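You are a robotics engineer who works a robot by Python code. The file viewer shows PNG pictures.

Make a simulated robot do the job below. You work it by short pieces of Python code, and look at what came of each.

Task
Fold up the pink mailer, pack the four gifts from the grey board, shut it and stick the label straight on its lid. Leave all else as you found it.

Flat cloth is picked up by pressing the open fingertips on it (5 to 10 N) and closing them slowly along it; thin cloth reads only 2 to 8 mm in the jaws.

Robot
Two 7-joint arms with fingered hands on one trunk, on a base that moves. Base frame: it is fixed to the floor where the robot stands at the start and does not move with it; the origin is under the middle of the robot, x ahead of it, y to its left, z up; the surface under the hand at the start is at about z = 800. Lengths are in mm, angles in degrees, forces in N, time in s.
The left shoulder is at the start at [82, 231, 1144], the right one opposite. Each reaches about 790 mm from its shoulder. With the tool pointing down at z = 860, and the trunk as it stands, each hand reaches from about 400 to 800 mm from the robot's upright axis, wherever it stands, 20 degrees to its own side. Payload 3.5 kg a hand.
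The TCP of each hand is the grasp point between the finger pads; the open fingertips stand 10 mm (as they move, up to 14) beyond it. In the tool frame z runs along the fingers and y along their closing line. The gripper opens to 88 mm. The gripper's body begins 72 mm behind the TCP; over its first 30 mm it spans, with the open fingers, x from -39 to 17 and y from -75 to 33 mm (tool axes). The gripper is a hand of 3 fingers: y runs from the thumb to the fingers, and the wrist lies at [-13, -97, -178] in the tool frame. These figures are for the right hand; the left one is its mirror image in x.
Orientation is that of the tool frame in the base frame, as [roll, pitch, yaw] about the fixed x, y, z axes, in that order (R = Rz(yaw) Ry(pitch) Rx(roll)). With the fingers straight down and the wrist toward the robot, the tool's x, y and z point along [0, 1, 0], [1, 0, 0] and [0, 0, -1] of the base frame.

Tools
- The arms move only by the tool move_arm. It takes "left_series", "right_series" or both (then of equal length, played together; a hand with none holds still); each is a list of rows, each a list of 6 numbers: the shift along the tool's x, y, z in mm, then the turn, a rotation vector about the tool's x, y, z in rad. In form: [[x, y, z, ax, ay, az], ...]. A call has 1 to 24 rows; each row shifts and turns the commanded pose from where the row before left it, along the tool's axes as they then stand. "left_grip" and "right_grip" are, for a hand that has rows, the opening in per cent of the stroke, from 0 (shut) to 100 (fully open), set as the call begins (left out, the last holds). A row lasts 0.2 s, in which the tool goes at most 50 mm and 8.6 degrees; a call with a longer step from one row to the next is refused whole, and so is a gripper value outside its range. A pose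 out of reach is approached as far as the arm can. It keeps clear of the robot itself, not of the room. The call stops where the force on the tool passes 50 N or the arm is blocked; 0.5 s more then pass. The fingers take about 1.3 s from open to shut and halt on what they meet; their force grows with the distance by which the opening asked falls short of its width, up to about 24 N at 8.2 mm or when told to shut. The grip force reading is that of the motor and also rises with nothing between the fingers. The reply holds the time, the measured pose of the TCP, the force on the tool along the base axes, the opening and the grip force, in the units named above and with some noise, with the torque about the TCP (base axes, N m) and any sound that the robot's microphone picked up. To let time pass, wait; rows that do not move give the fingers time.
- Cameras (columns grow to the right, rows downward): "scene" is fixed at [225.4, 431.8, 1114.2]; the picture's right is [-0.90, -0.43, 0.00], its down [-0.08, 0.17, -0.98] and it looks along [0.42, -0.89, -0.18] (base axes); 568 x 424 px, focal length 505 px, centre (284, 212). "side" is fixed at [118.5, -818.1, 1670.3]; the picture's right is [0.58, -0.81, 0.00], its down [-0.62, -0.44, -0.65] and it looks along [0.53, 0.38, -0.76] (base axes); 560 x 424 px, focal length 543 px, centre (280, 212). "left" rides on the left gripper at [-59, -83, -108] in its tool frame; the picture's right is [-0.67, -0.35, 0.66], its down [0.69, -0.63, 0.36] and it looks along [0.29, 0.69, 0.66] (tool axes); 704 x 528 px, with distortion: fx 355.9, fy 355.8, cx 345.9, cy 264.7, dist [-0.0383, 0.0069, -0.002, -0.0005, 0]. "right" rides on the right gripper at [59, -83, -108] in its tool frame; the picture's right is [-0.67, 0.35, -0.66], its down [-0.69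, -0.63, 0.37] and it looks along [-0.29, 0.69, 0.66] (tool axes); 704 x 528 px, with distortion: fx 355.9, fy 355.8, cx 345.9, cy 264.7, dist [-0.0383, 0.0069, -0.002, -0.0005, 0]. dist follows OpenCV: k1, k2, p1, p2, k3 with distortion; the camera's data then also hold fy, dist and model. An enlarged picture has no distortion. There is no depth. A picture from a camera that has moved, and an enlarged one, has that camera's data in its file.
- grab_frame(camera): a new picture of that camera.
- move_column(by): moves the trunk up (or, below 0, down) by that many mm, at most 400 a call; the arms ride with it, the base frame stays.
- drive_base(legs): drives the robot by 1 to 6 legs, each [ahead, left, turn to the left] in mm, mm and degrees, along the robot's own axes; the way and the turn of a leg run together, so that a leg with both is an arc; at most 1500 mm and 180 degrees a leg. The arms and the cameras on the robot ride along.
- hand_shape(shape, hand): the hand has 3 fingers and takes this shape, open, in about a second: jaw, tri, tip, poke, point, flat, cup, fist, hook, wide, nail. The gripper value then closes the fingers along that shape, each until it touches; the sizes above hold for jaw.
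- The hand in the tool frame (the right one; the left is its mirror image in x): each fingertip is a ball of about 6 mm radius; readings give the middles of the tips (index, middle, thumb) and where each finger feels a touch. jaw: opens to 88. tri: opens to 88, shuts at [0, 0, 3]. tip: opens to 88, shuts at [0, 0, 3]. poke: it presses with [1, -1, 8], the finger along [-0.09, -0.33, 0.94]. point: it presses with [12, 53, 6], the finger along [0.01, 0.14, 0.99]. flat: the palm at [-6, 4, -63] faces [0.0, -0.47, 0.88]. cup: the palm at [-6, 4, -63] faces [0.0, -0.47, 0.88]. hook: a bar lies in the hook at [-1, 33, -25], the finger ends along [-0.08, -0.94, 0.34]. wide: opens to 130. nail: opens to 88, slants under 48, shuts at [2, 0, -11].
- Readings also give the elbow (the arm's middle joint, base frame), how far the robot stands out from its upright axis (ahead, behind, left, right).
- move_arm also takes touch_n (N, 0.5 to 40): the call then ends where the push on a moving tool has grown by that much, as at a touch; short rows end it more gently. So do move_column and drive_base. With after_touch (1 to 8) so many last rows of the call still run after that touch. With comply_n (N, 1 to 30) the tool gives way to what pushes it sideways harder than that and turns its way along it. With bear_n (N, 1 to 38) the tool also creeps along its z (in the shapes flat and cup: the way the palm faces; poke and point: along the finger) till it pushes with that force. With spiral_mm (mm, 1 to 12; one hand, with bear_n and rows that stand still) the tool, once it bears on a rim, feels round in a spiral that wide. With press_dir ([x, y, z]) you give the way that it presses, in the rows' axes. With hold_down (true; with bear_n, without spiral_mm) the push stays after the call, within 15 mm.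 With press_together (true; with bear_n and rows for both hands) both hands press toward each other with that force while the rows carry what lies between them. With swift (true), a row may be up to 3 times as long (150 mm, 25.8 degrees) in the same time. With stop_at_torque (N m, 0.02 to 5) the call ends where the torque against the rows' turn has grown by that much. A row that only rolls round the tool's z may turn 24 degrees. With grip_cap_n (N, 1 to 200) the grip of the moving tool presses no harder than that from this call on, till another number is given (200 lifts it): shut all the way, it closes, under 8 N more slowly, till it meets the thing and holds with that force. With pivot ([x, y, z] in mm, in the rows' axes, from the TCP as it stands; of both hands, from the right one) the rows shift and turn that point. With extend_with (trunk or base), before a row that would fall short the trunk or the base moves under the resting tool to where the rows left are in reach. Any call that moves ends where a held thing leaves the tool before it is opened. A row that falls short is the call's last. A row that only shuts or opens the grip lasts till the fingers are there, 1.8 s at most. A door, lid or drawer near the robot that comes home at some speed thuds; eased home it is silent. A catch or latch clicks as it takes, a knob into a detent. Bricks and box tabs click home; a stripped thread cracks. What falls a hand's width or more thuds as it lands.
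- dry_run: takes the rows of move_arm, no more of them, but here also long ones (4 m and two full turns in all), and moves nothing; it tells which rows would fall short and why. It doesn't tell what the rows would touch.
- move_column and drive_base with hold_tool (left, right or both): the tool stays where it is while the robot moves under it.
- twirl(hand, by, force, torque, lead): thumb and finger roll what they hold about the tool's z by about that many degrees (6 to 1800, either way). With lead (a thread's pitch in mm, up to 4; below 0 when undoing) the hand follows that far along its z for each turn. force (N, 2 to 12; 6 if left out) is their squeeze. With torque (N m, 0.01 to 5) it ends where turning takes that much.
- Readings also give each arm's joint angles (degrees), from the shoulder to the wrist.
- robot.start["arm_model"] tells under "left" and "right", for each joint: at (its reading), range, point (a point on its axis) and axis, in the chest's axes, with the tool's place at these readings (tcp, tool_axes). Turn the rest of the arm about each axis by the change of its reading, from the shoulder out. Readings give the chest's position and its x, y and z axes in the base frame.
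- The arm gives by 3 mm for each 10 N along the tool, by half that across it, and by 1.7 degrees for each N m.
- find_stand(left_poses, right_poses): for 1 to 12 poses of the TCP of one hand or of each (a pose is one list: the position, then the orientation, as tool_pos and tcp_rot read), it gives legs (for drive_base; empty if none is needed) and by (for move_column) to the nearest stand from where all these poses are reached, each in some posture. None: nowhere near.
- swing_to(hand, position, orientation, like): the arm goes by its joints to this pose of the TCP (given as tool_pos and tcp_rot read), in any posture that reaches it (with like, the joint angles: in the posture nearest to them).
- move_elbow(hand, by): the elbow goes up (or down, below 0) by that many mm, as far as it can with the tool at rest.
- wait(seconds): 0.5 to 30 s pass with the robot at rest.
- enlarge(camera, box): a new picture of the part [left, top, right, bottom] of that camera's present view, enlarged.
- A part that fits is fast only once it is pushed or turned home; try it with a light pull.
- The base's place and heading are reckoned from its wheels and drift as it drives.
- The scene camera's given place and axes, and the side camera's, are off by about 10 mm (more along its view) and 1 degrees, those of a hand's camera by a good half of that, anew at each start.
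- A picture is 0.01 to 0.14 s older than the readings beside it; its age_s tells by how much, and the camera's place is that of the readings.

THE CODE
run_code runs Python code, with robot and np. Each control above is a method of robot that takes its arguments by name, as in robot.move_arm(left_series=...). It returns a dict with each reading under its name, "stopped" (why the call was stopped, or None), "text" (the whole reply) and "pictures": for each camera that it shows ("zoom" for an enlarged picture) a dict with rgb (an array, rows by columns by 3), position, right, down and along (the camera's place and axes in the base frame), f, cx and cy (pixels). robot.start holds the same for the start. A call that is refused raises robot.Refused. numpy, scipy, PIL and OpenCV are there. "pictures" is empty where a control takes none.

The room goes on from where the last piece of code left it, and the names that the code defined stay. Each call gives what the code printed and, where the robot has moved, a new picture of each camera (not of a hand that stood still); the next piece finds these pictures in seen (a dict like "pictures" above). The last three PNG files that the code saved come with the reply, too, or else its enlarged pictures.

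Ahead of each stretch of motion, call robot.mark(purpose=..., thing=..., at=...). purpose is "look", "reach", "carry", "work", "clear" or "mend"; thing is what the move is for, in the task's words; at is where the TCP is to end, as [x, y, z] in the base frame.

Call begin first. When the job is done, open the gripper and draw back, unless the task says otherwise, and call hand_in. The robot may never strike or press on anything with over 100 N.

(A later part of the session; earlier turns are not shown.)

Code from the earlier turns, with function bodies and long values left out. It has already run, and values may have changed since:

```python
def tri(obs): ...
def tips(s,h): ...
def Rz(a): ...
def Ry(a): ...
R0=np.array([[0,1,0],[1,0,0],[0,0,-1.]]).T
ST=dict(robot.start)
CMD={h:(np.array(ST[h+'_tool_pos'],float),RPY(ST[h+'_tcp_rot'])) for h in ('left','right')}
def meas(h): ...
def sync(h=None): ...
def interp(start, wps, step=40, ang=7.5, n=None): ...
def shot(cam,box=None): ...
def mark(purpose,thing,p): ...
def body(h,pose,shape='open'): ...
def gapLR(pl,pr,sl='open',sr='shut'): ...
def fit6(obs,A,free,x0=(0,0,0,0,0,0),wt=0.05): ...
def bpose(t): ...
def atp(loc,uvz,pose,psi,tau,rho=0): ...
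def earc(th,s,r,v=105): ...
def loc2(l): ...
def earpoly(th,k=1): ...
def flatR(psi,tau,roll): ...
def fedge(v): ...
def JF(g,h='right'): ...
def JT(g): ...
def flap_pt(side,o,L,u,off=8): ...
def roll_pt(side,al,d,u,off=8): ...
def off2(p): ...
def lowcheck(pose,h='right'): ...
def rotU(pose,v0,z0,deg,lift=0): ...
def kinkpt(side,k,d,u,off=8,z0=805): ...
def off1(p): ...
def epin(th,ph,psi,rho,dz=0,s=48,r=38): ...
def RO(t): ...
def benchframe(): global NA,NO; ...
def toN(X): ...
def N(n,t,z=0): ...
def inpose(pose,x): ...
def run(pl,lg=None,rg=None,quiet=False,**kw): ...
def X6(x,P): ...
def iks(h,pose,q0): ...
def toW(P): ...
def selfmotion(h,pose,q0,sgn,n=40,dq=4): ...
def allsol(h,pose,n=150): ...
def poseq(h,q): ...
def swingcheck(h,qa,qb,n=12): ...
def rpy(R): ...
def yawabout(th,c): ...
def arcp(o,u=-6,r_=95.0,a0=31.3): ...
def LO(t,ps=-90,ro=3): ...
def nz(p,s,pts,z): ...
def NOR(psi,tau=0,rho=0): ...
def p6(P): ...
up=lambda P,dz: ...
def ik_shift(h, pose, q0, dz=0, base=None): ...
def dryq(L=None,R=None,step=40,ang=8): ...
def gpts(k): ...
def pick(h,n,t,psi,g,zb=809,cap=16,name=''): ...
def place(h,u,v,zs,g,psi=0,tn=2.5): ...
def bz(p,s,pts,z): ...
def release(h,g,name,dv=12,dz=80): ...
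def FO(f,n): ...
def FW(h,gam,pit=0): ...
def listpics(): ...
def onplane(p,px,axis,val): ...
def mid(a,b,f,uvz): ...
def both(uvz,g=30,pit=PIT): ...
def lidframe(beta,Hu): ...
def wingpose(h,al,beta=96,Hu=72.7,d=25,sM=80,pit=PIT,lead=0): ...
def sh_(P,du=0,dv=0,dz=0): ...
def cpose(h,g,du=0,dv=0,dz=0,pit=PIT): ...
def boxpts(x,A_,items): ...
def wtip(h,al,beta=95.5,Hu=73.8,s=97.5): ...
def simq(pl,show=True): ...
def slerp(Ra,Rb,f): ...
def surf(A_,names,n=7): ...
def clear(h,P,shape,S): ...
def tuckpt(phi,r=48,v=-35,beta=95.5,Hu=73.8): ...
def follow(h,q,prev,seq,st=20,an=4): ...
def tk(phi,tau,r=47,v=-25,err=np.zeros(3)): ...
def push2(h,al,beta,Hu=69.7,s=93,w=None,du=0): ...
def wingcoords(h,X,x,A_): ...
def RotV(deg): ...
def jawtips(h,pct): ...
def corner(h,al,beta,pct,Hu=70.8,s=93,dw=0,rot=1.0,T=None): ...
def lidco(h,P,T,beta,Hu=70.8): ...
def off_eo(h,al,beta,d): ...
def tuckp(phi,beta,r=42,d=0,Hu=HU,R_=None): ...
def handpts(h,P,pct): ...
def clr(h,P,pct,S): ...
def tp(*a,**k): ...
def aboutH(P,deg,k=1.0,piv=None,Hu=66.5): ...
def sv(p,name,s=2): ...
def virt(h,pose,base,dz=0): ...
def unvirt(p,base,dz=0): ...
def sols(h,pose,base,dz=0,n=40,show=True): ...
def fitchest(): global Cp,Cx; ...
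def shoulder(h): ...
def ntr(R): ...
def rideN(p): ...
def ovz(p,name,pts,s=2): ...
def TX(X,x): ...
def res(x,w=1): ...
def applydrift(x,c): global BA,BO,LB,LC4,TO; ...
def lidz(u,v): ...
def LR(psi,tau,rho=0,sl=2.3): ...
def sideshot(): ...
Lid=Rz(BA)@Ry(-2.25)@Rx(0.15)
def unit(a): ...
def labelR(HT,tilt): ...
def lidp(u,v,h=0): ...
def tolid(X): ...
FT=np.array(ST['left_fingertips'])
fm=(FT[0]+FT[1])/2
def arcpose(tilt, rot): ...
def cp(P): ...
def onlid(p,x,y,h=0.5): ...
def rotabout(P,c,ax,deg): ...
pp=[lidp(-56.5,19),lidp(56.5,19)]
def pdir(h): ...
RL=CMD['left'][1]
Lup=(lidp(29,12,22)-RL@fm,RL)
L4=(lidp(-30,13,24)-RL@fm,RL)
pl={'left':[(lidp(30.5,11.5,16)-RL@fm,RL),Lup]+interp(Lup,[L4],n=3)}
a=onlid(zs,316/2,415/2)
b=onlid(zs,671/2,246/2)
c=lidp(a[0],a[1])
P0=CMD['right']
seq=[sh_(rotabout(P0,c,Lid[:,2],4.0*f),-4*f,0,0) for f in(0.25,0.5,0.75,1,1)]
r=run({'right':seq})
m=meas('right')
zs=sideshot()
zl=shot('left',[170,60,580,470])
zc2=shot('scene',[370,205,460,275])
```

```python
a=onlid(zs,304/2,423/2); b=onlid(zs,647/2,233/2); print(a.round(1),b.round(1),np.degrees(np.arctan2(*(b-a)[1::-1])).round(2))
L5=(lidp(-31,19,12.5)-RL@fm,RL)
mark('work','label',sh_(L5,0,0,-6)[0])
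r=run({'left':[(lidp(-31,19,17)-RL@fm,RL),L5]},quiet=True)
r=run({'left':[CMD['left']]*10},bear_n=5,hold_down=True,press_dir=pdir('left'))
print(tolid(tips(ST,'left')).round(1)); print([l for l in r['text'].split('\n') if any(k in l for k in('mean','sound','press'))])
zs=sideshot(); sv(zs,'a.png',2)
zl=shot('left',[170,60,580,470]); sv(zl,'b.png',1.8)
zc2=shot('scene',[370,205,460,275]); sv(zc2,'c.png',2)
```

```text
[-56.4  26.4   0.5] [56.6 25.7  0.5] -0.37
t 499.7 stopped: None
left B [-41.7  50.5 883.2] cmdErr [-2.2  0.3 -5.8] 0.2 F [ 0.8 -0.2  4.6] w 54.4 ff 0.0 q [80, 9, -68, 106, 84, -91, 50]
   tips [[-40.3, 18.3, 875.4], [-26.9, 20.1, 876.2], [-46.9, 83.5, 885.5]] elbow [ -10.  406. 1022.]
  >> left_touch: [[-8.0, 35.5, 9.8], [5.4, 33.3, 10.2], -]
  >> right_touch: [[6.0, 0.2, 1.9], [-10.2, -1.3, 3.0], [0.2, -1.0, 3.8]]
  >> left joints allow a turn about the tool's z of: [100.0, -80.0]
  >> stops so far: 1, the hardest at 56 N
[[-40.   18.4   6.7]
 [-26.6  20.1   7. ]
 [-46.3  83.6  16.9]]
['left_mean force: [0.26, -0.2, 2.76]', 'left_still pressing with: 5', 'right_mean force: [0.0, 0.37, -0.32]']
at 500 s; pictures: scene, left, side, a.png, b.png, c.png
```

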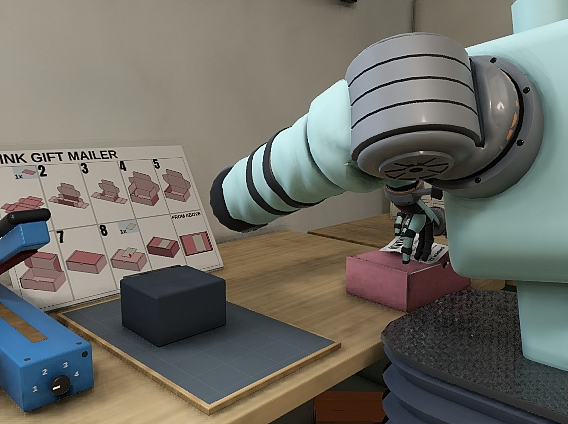

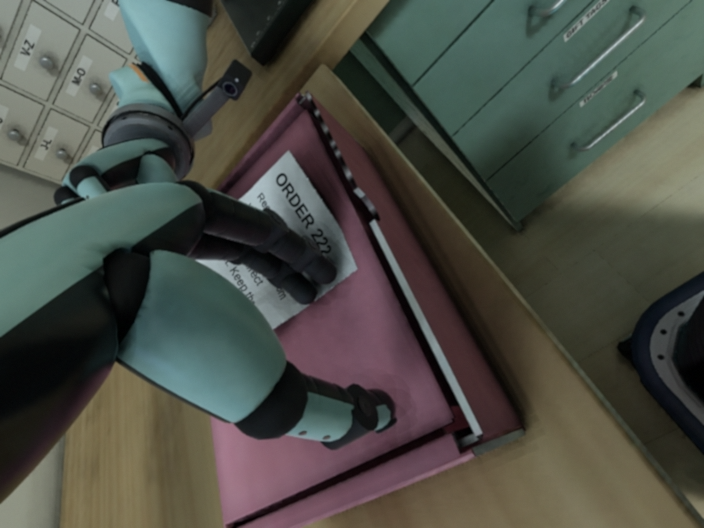

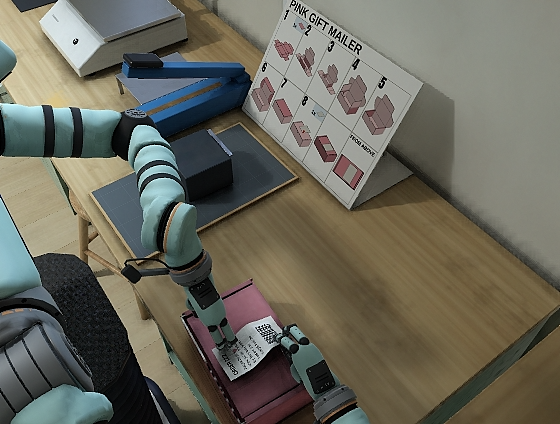

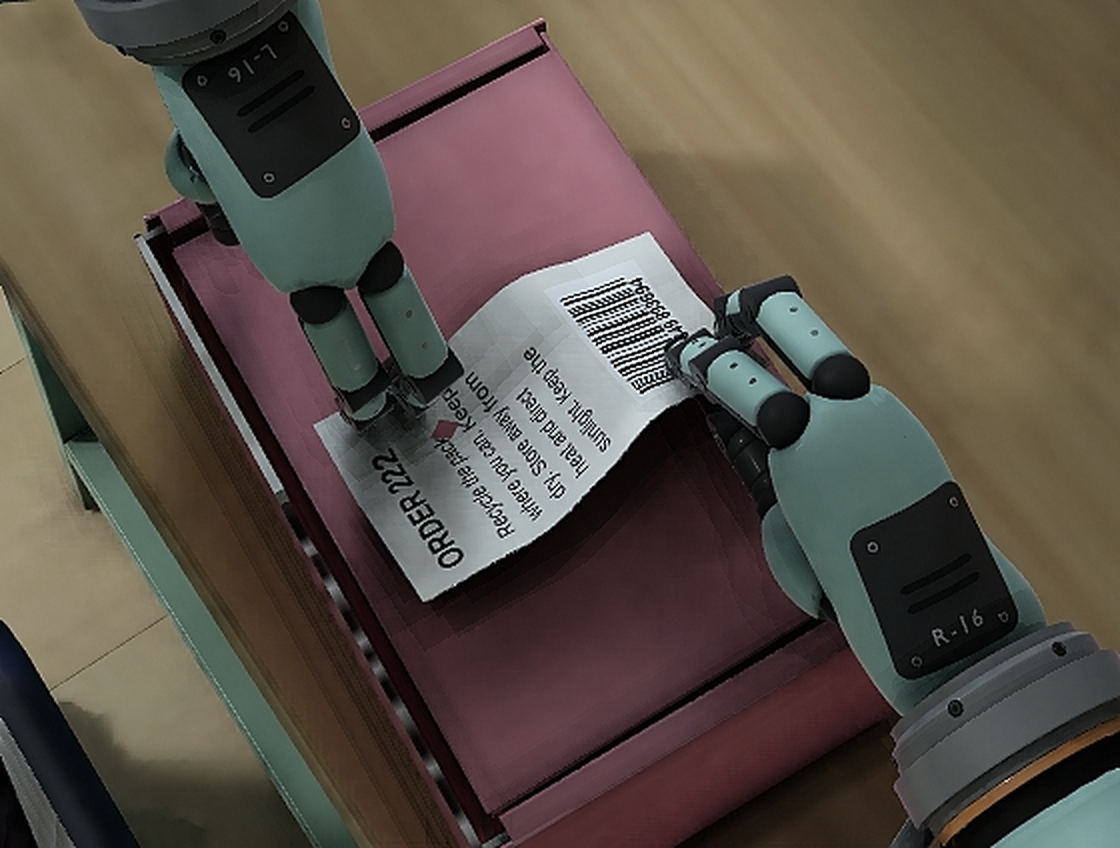

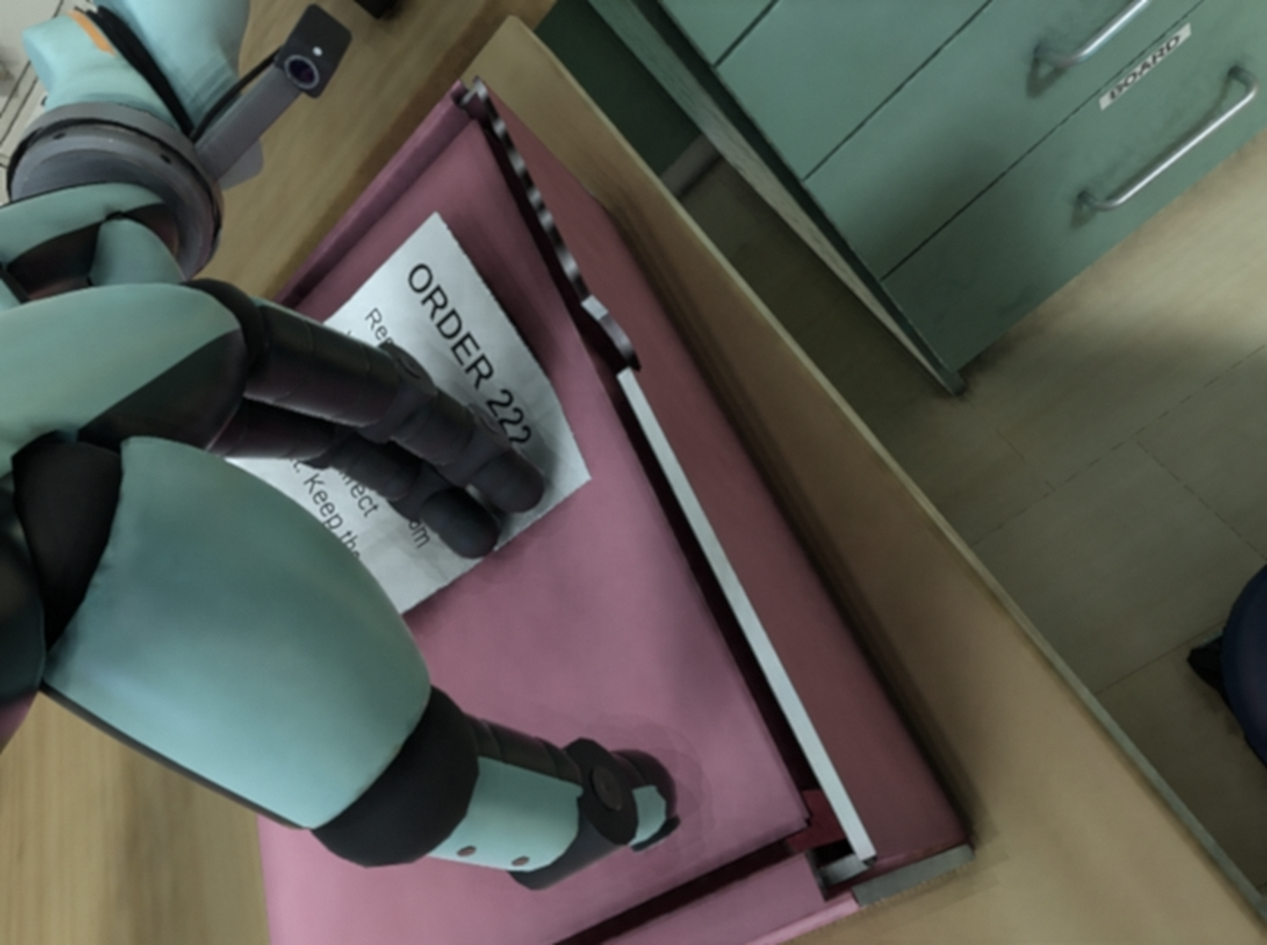

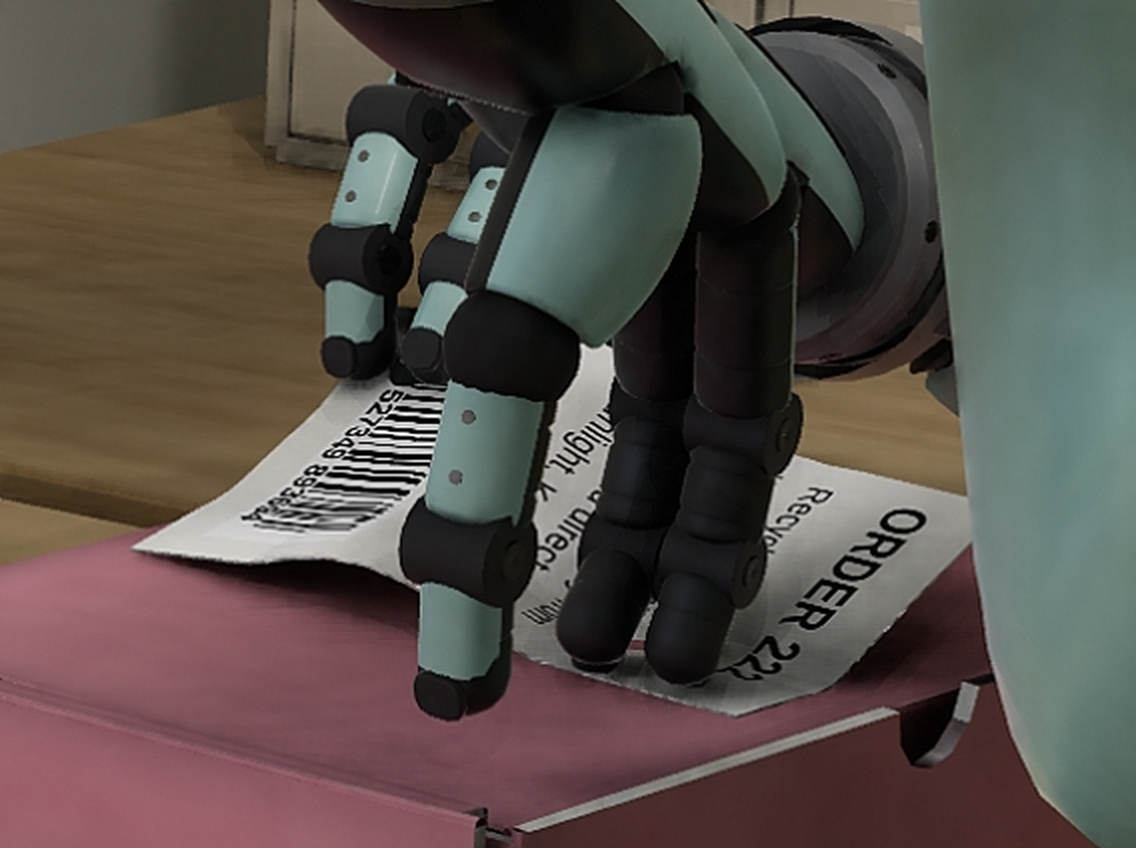

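```python
E=np.array([onlid(zl,x/1.8,y/1.8) for x,y in[(591,479),(545,513),(500,548),(450,581),(403,612)]]); print(E.round(1))
print('front edge',[onlid(zl,x/1.8,y/1.8).round(1).tolist() for x,y in[(591,479),(570,430),(551,381)]])
print('lid',[onlid(zl,x/1.8,y/1.8,0).round(1).tolist() for x,y in[(806,818),(625,400),(478,122),(560,940)]])
print('side',[onlid(zs,x/2,y/2).round(1).tolist() for x,y in[(314,426),(338,411),(347,485),(650,233)]])
print('scene',[onlid(zc2,x/2,y/2).round(1).tolist() for x,y in[(735,715),(630,686),(525,657),(825,690),(132,549)]])
z=shot('left',[270,220,390,330]); sv(z,'a.png',1.6)
z2_=shot('side',[200,320,280,390]); sv(z2_,'b.png',2)
```

```text
[[-53.   22.5   0.5]
 [-40.4  22.4   0.5]
 [-27.1  22.7   0.5]
 [-11.9  21.9   0.5]
 [  3.4  21.    0.5]]
front edge [[-53.0, 22.5, 0.5], [-52.9, 9.4, 0.5], [-53.2, -4.5, 0.5]]
lid [[-63.5, 93.0, -0.0], [-66.5, 11.6, 0.0], [-63.2, -96.0, -0.0], [-13.9, 94.1, -0.0]]
side [[-54.5, 24.0, 0.5], [-46.6, 24.5, 0.5], [-54.7, 3.2, 0.5], [57.4, 25.2, 0.5]]
scene [[-54.5, 24.6, 0.5], [-36.5, 25.0, 0.5], [-18.0, 25.3, 0.5], [-55.4, 1.8, 0.5], [56.1, 26.8, 0.5]]
at 500 s; pictures: a.png, b.png
```

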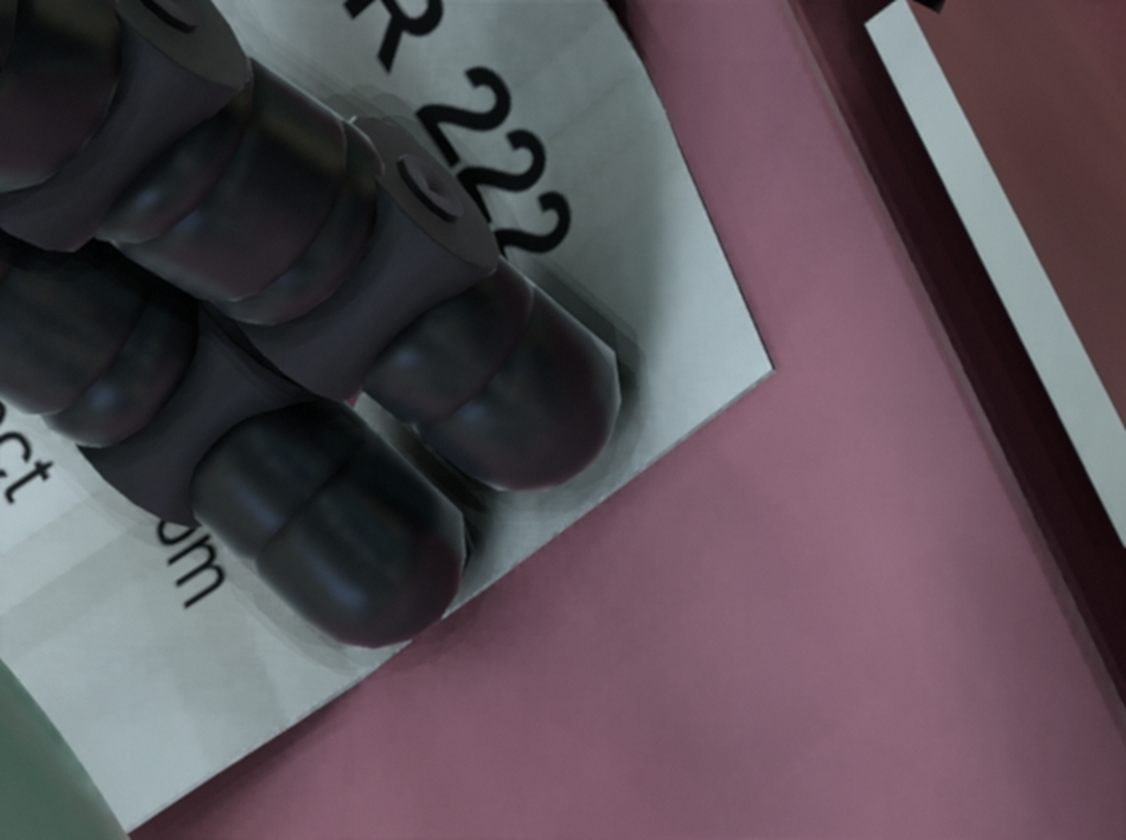

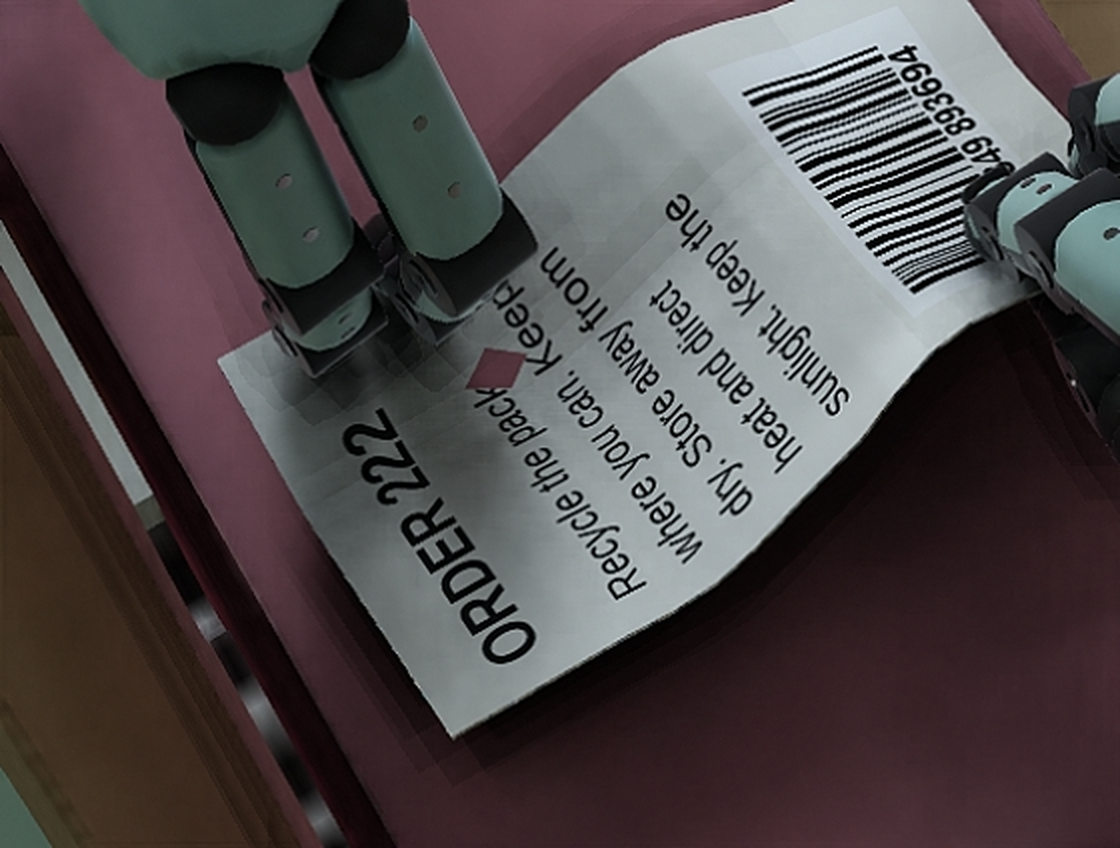

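```python
P0=CMD['right']
seq=[P0,P0,sh_(P0,0,-3,0),sh_(P0,1,-10,0),sh_(P0,2,-20,0),sh_(P0,3,-32,3),sh_(P0,3,-42,10)]
mark('clear','label',seq[-1][0])
run({'right':list(seq)},dry=True)
r=run({'right':seq},rg=16)
print([l for l in r['text'].split('\n') if any(k in l for k in('mean','sound','press','contact_force'))]); print(tolid(tips(ST,'left')).round(1))
zs=sideshot(); sv(zs,'a.png',2)
zl=shot('left',[170,60,580,470]); sv(zl,'b.png',1.8)
zc2=shot('scene',[370,205,460,275]); sv(zc2,'c.png',2)
```

```text
7 every row is in reach
right fingertips at the last pose, as now bent (base frame): [[427.0, -626.0, 910.0], [442.0, -633.0, 909.0], [430.0, -632.0, 903.0]]
t 502.4 stopped: None
right B [ 47.1 -75.3 907.2] cmdErr [ 0.8 -0.5 -0.3] 0.2 F [-0.2  0.2  0.3] w 14.1 ff 0.1 q [14, 77, -29, 90, -27, 93, 38]
   tips [[43.6, -66.4, 916.8], [58.7, -66.9, 917.6], [47.6, -79.1, 893.6]] elbow [-203. -318. 1035.]
  >> left_touch: [[-9.1, 35.5, 10.7], [6.2, 33.8, 10.0], -]
  >> right_touch: [-, -, [0.7, -9.8, 0.3]]
  >> right joints allow a turn about the tool's z of: [140.0, -270.0]
  >> stops so far: 1, the hardest at 56 N
['left_contact_force: [-0.4, -1.4, 5.1]', 'left_still pressing with: 5', 'right_contact_force: [-0.1, 0.3, 0.3]']
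[[-40.4  17.7   6.5]
 [-25.9  19.4   6.6]
 [-46.3  83.8  16.4]]
at 502 s; pictures: scene, right, side, a.png, b.png, c.png
```

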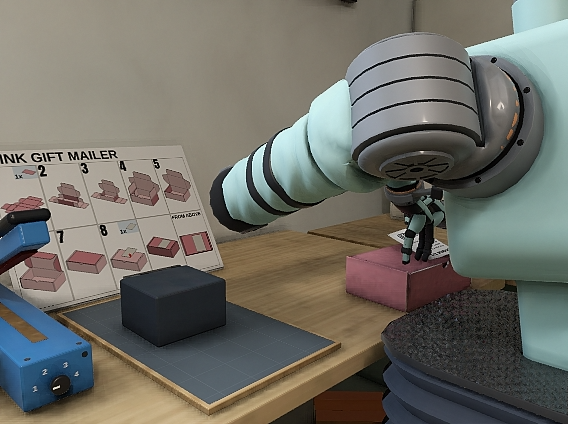

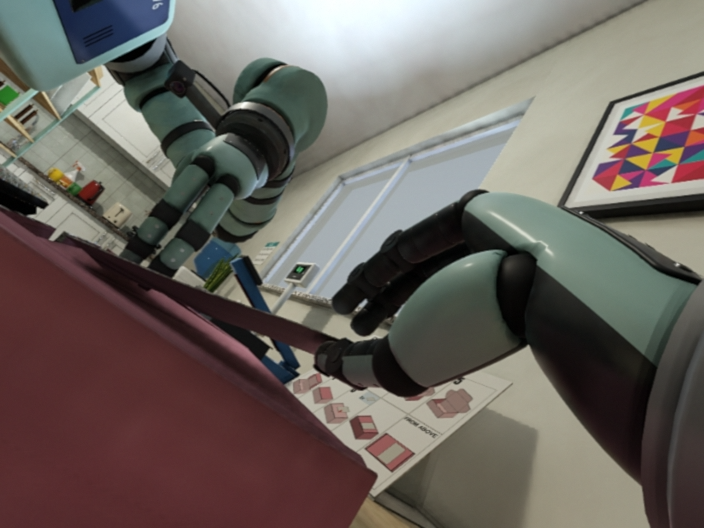

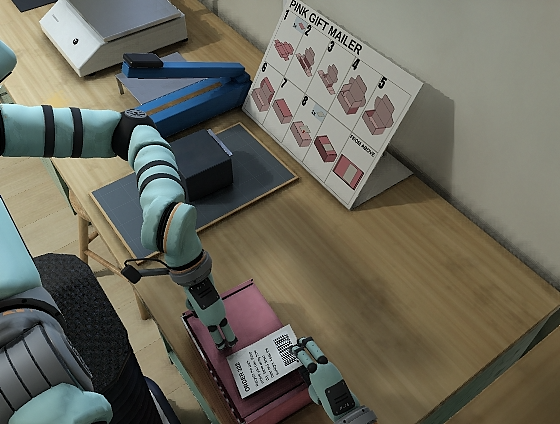

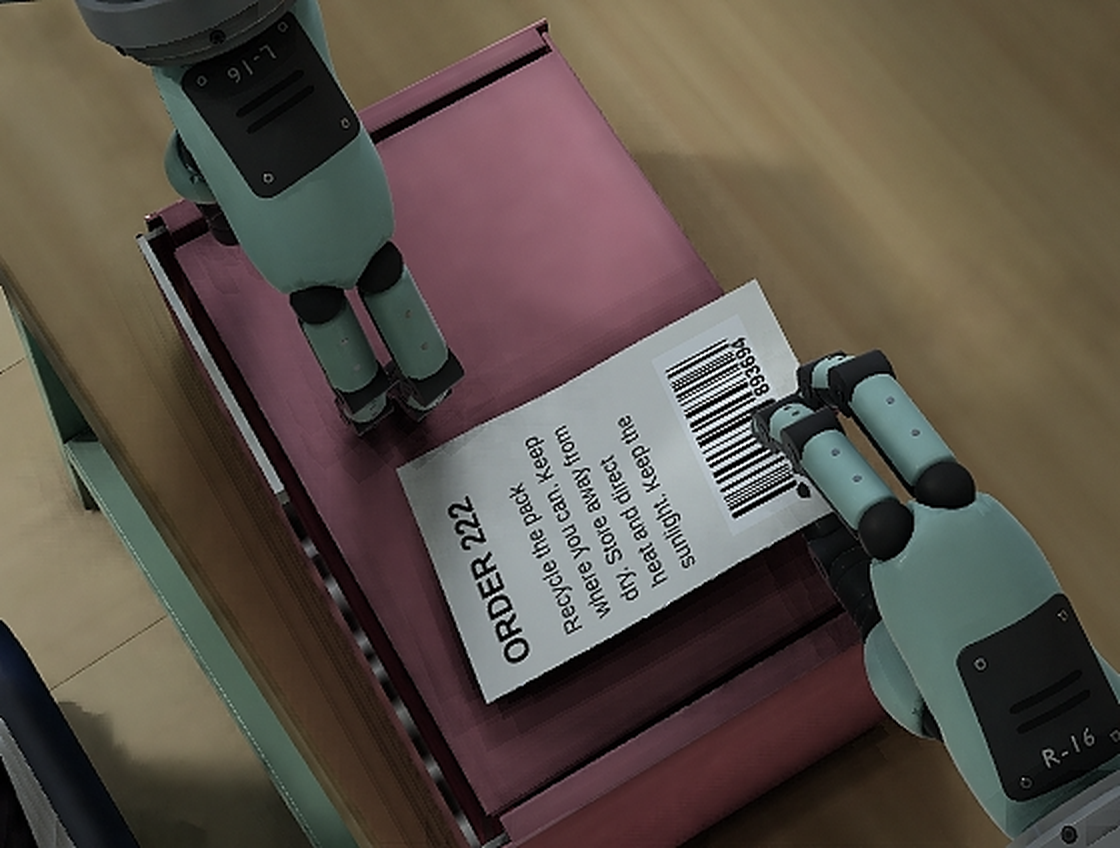

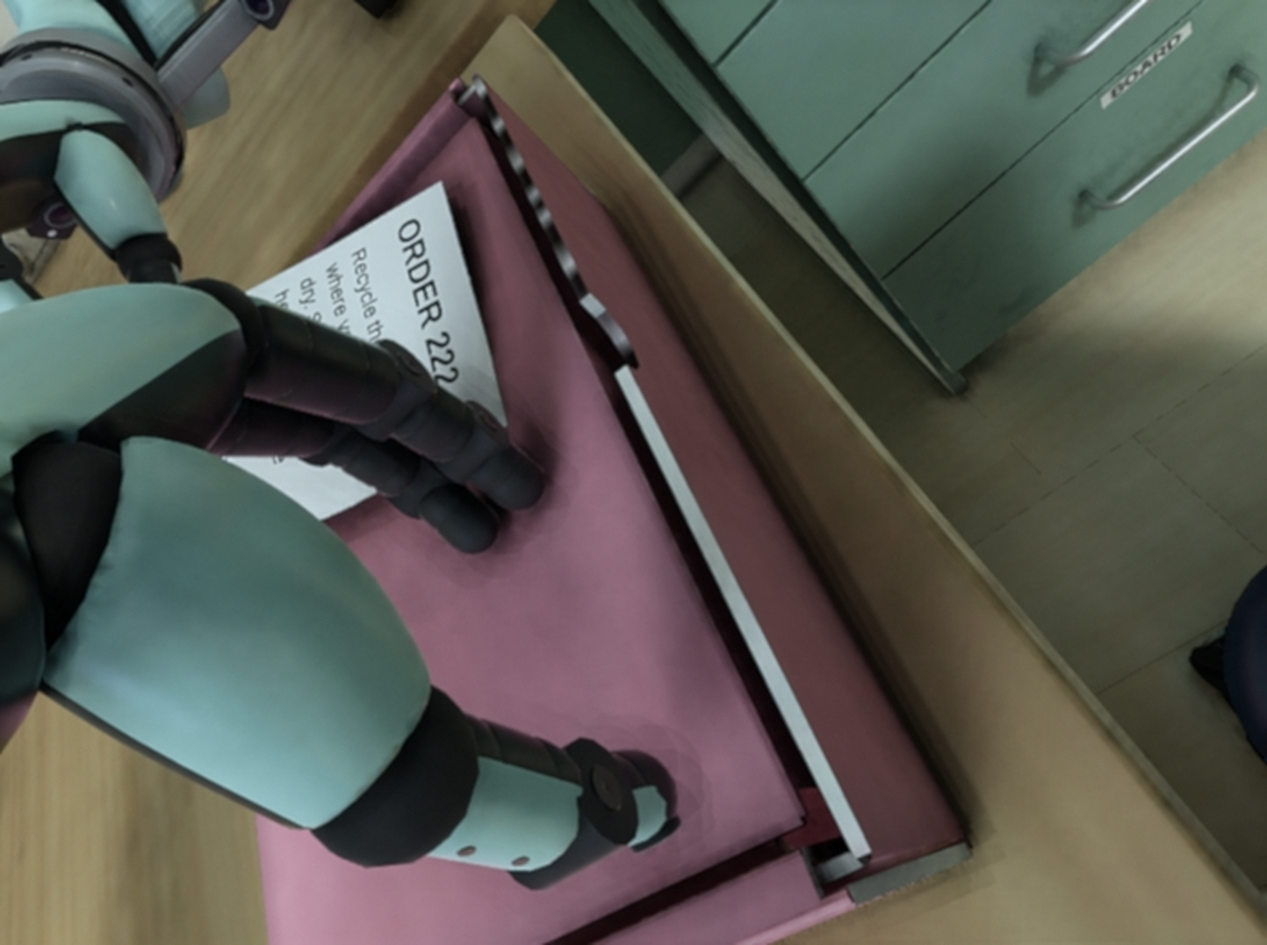

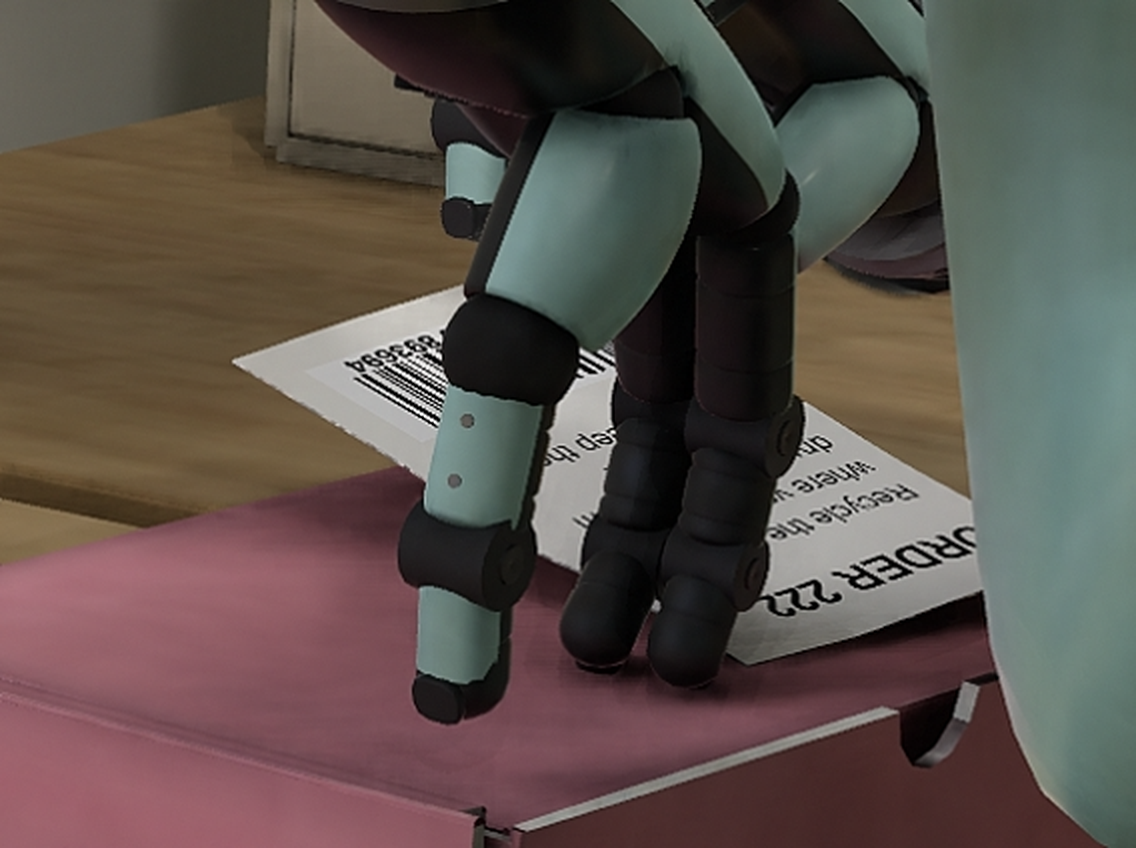

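```python
z=shot('right',[270,290,390,390]); sv(z,'a.png',1.6)
z2_=shot('side',[270,335,320,385]); sv(z2_,'b.png',2)
zr=shot('right',[30,180,400,440]); sv(zr,'c.png',1.6)
print(r['text'])
print('NL',tolid(tri([(zs,397/2,469/2),(zc2,748/2,664/2)])[0]).round(1),'FL',tolid(tri([(zs,755/2,279/2),(zc2,232/2,361/2)])[0]).round(1),'NR',tolid(tri([(zs,487/2,703/2),(zl,441/1.8,181/1.8)])[0]).round(1))
print(tolid(tips(ST,'right')).round(1))
```

```text
t: 502.4
left_tool_pos: [400.6, -480.6, 882.7]
left_tcp_rot: [-172.6, -2.1, -14.4]
left_contact_force: [-0.4, -1.4, 5.1]
left_still pressing with: 5
left_moment: [-0.21, 0.05, -0.03]
left_gripper_width: 54.9
left_finger_force: 0.0
left_shape: jaw
left_fingertips: [[-4.9, 33.4, 3.1], [9.7, 34.1, 2.9], [0.5, -33.5, 2.1]]
left_touch: [[-9.1, 35.5, 10.7], [6.2, 33.8, 10.0], -]
left_joint angles: [79.6, 9.0, -67.6, 106.4, 83.8, -90.8, 50.0]
left_elbow: [574.5, -170.7, 1018.6]
right_tool_pos: [429.9, -631.9, 907.2]
right_tcp_rot: [118.0, -4.1, 154.5]
right_contact_force: [-0.1, 0.3, 0.3]
right_moment: [0.01, 0.01, 0.03]
right_gripper_width: 14.1
right_finger_force: 0.1
right_shape: jaw
right_fingertips: [[4.4, 12.3, 3.4], [-10.6, 14.0, 2.4], [-1.5, -13.7, 3.0]]
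right_touch: [-, -, [0.7, -9.8, 0.3]]
right_joint angles: [13.9, 76.7, -29.1, 90.3, -27.1, 93.0, 38.5]
right_elbow: [102.5, -750.5, 1034.6]
right joints allow a turn about the tool's z of: [140.0, -270.0]
trunk travel left (down, up): [-201.0, 253.0]
robot x, y, heading: [176.1, -215.8, -20.4]
stands out: [433.0, 261.0, 303.0, 590.0]
chest position: [195.7, -227.7, 1123.0]
chest axes: [[0.9255, -0.3377, -0.1717], [0.3431, 0.9393, 0.0022], [0.1605, -0.0609, 0.9852]]
stops so far: 1, the hardest at 56 N
NL [-40.7  -0.2   0.6] FL [ 69.5 -14.6  23.2] NR [-52.2 -74.3   7.2]
[[ 45.4 -66.3  45. ]
 [ 60.5 -66.8  45.3]
 [ 48.4 -79.   21.7]]
at 502 s; pictures: a.png, b.png, c.png
```

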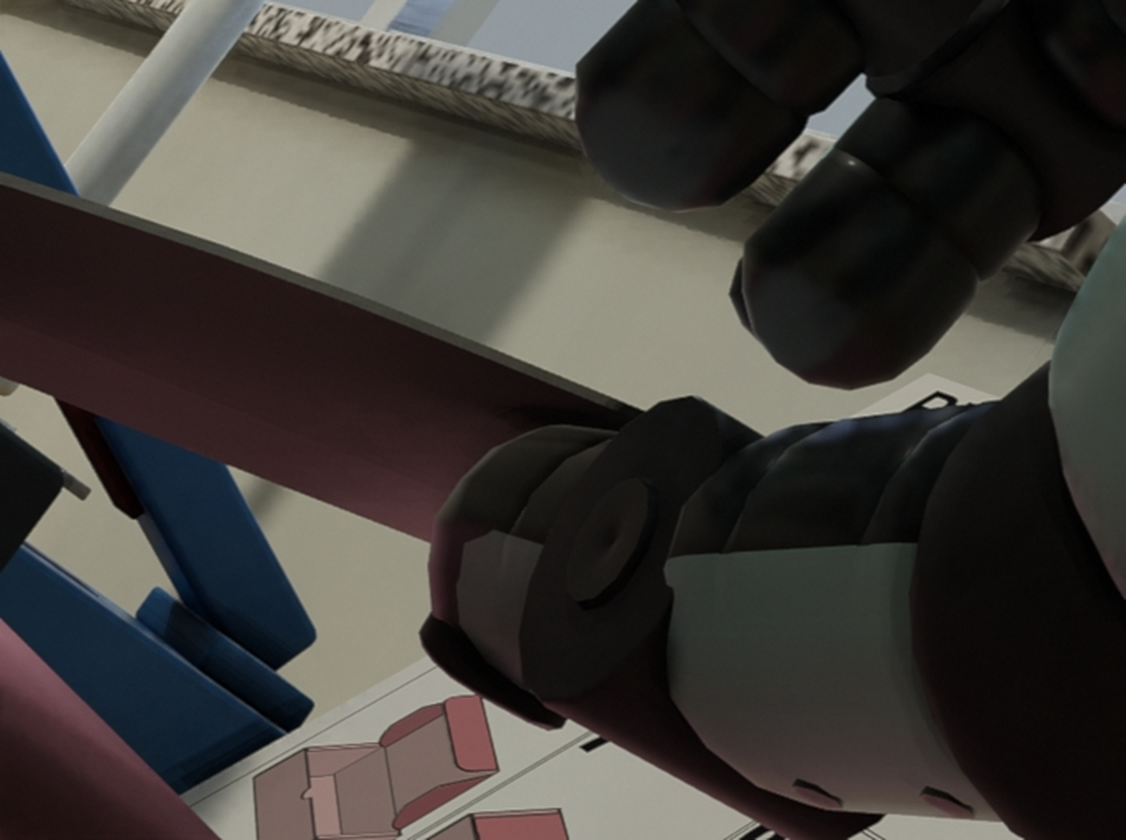

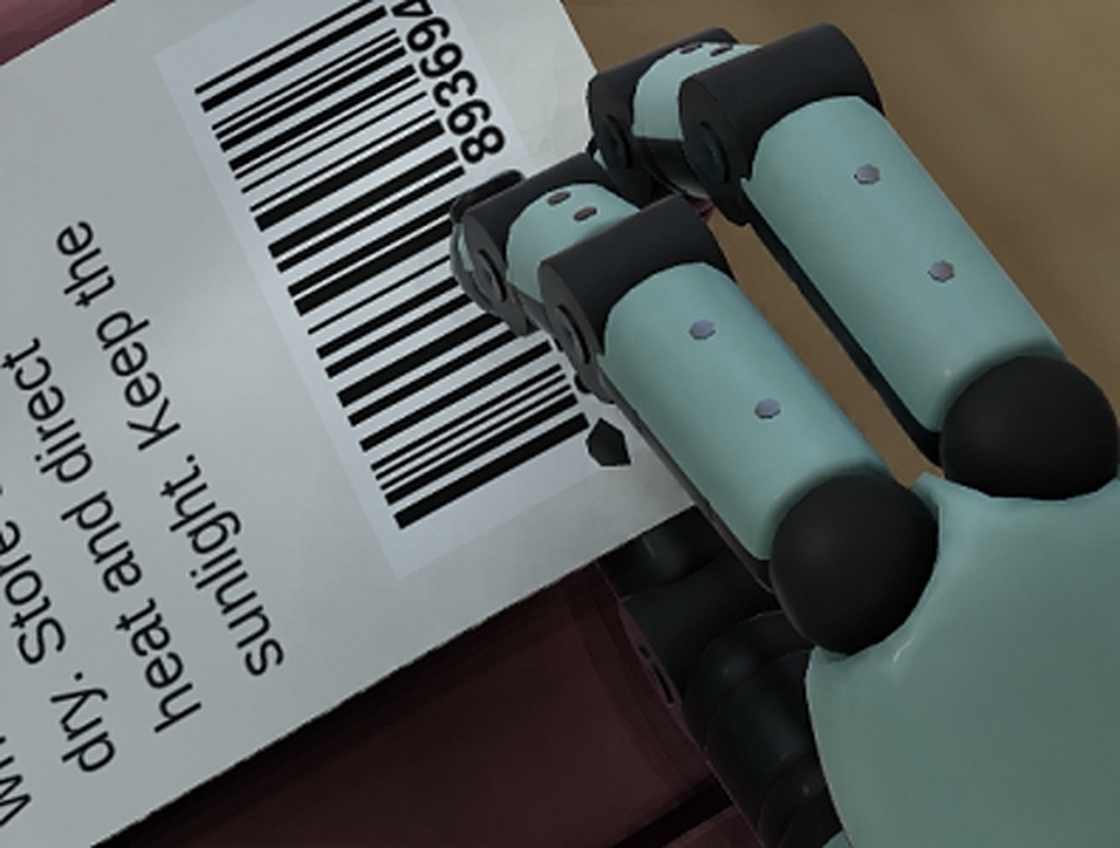

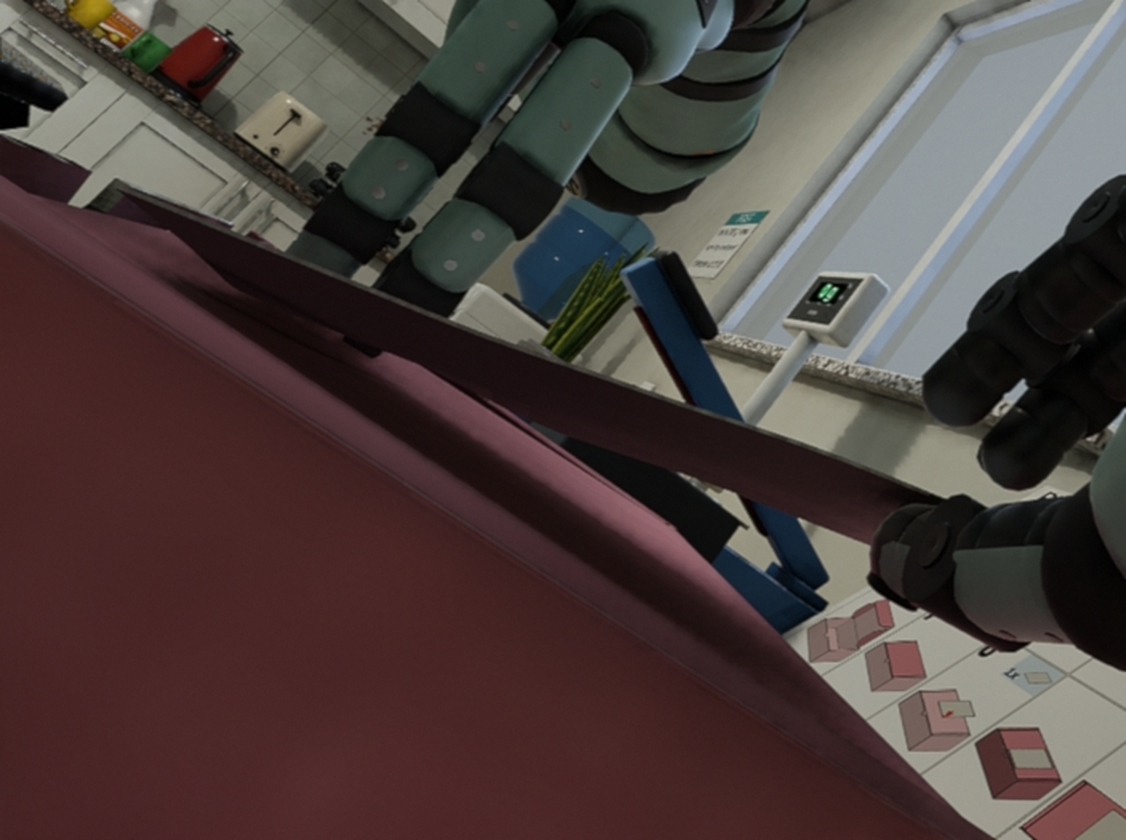

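```python
sync('left'); sync('right')
P0=CMD['right']; c=lidp(-40.7,-0.2)
def rp(f,dz): return sh_(rotabout(P0,c,Lid[:,2],8.0*f),-16.3*f,18.5*f,dz)
RF=Lid@Rz(-80)@Ry(-12)@R0
L0=CMD['left']; Lf=(lidp(-45,70,28),RF)
pl={'right':[P0,P0]+[rp(f,dz) for f,dz in[(0.12,0),(0.3,0),(0.5,-1),(0.7,-3),(0.88,-5.5),(1,-7.5),(1,-7.5)]],
    'left':[sh_(L0,0,0,7),sh_(L0,0,2,16)]+interp(sh_(L0,0,2,16),[Lf],n=5)}
simq(pl); d=run(dict(pl),dry=True)
for k in(1,3,6):
    P=pl['left'][k]; print([tolid(P[0]+P[1]@a).round(0).tolist() for a in FT])
if 'every row' in d['text']:
    mark('mend','label',pl['right'][-1][0]); r=run(pl)
    print(tolid(tips(ST,'right')).round(1))
    zs=sideshot(); sv(zs,'a.png',2)
    zl=shot('left',[170,60,580,470]); sv(zl,'b.png',1.8)
    zc2=shot('scene',[370,205,460,275]); sv(zc2,'c.png',2)
```

```text
right 0 [ 15.  76. -29.  89. -28.  95.  38.] 0.3 elbowN [ 352. -673. 1032.]
right 1 [ 15.  76. -29.  89. -28.  95.  38.] 0.3 elbowN [ 352. -673. 1032.]
right 2 [ 15.  76. -30.  89. -29.  95.  38.] 0.1 elbowN [ 354. -672. 1030.]
right 3 [ 17.  75. -31.  89. -30.  95.  39.] 0.1 elbowN [ 358. -671. 1028.]
right 4 [ 18.  75. -31.  89. -31.  96.  39.] 0.2 elbowN [ 362. -669. 1026.]
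right 5 [ 19.  74. -32.  89. -32.  96.  40.] 0.2 elbowN [ 367. -667. 1022.]
right 6 [ 20.  73. -33.  89. -34.  97.  40.] 0.2 elbowN [ 371. -665. 1019.]
right 7 [ 21.  72. -34.  89. -35.  97.  40.] 0.1 elbowN [ 374. -663. 1016.]
right 8 [ 21.  72. -34.  89. -35.  97.  40.] 0.1 elbowN [ 374. -663. 1016.]
left 0 [ 81.   9. -67. 106.  85. -91.  50.] 0.2 elbowN [ 596.   29. 1023.]
left 1 [ 82.   9. -66. 106.  86. -92.  51.] 0.2 elbowN [ 598.   30. 1029.]
left 2 [ 79.  11. -66. 110.  82. -90.  50.] 0.3 elbowN [ 596.   44. 1016.]
left 3 [ 75.  13. -65. 113.  78. -87.  49.] 0.0 elbowN [ 592.   59. 1002.]
left 4 [ 72.  14. -64. 116.  74. -84.  47.] 0.0 elbowN [586.  73. 987.]
left 5 [ 68.  16. -64. 119.  70. -81.  44.] 0.0 elbowN [578.  88. 973.]
left 6 [ 65.  18. -63. 121.  66. -77.  42.] 0.0 elbowN [569. 101. 958.]
9 every row is in reach
left fingertips at the last pose, as now bent (base frame): [[392.0, -492.0, 898.0], [405.0, -496.0, 899.0], [413.0, -429.0, 886.0]]
right fingertips at the last pose, as now bent (base frame): [[436.0, -591.0, 912.0], [451.0, -595.0, 911.0], [437.0, -604.0, 888.0]]
[[-39.0, 21.0, 22.0], [-26.0, 22.0, 23.0], [-46.0, 86.0, 32.0]]
[[-41.0, 27.0, 26.0], [-28.0, 29.0, 26.0], [-48.0, 93.0, 27.0]]
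[[-44.0, 37.0, 31.0], [-30.0, 39.0, 32.0], [-50.0, 102.0, 19.0]]
t 504.6 stopped: None
right B [ 42.1 -44.7 900.9] cmdErr [ 1.7 -1.   0.8] 0.2 F [0.1 0.9 0.4] w 17.8 ff 0.0 q [21, 73, -34, 90, -34, 96, 41]
   tips [[37.4, -36.3, 910.4], [52.4, -34.6, 911.3], [41.9, -49.8, 887.5]] elbow [-180. -308. 1021.]
left B [-46.7  70.5 893.9] cmdErr [-0.7  0.6 -2.7] 0.6 F [-0.3  0.4 -0.9] w 54.4 ff 0.1 q [65, 18, -64, 122, 66, -77, 43]
   tips [[-46.0, 37.5, 897.3], [-31.8, 40.1, 898.5], [-51.6, 102.6, 885.1]] elbow [-38. 473. 966.]
  >> right_touch: [-, -, [2.1, -10.3, -0.7]]
  >> left joints allow a turn about the tool's z of: [270.0, -70.0]
  >> right joints allow a turn about the tool's z of: [100.0, -270.0]
  >> stops so far: 1, the hardest at 56 N
[[ 38.9 -36.2  38.8]
 [ 53.9 -34.5  39.1]
 [ 42.5 -49.8  15.8]]
at 505 s; pictures: scene, right, left, side, a.png, b.png, c.png
```

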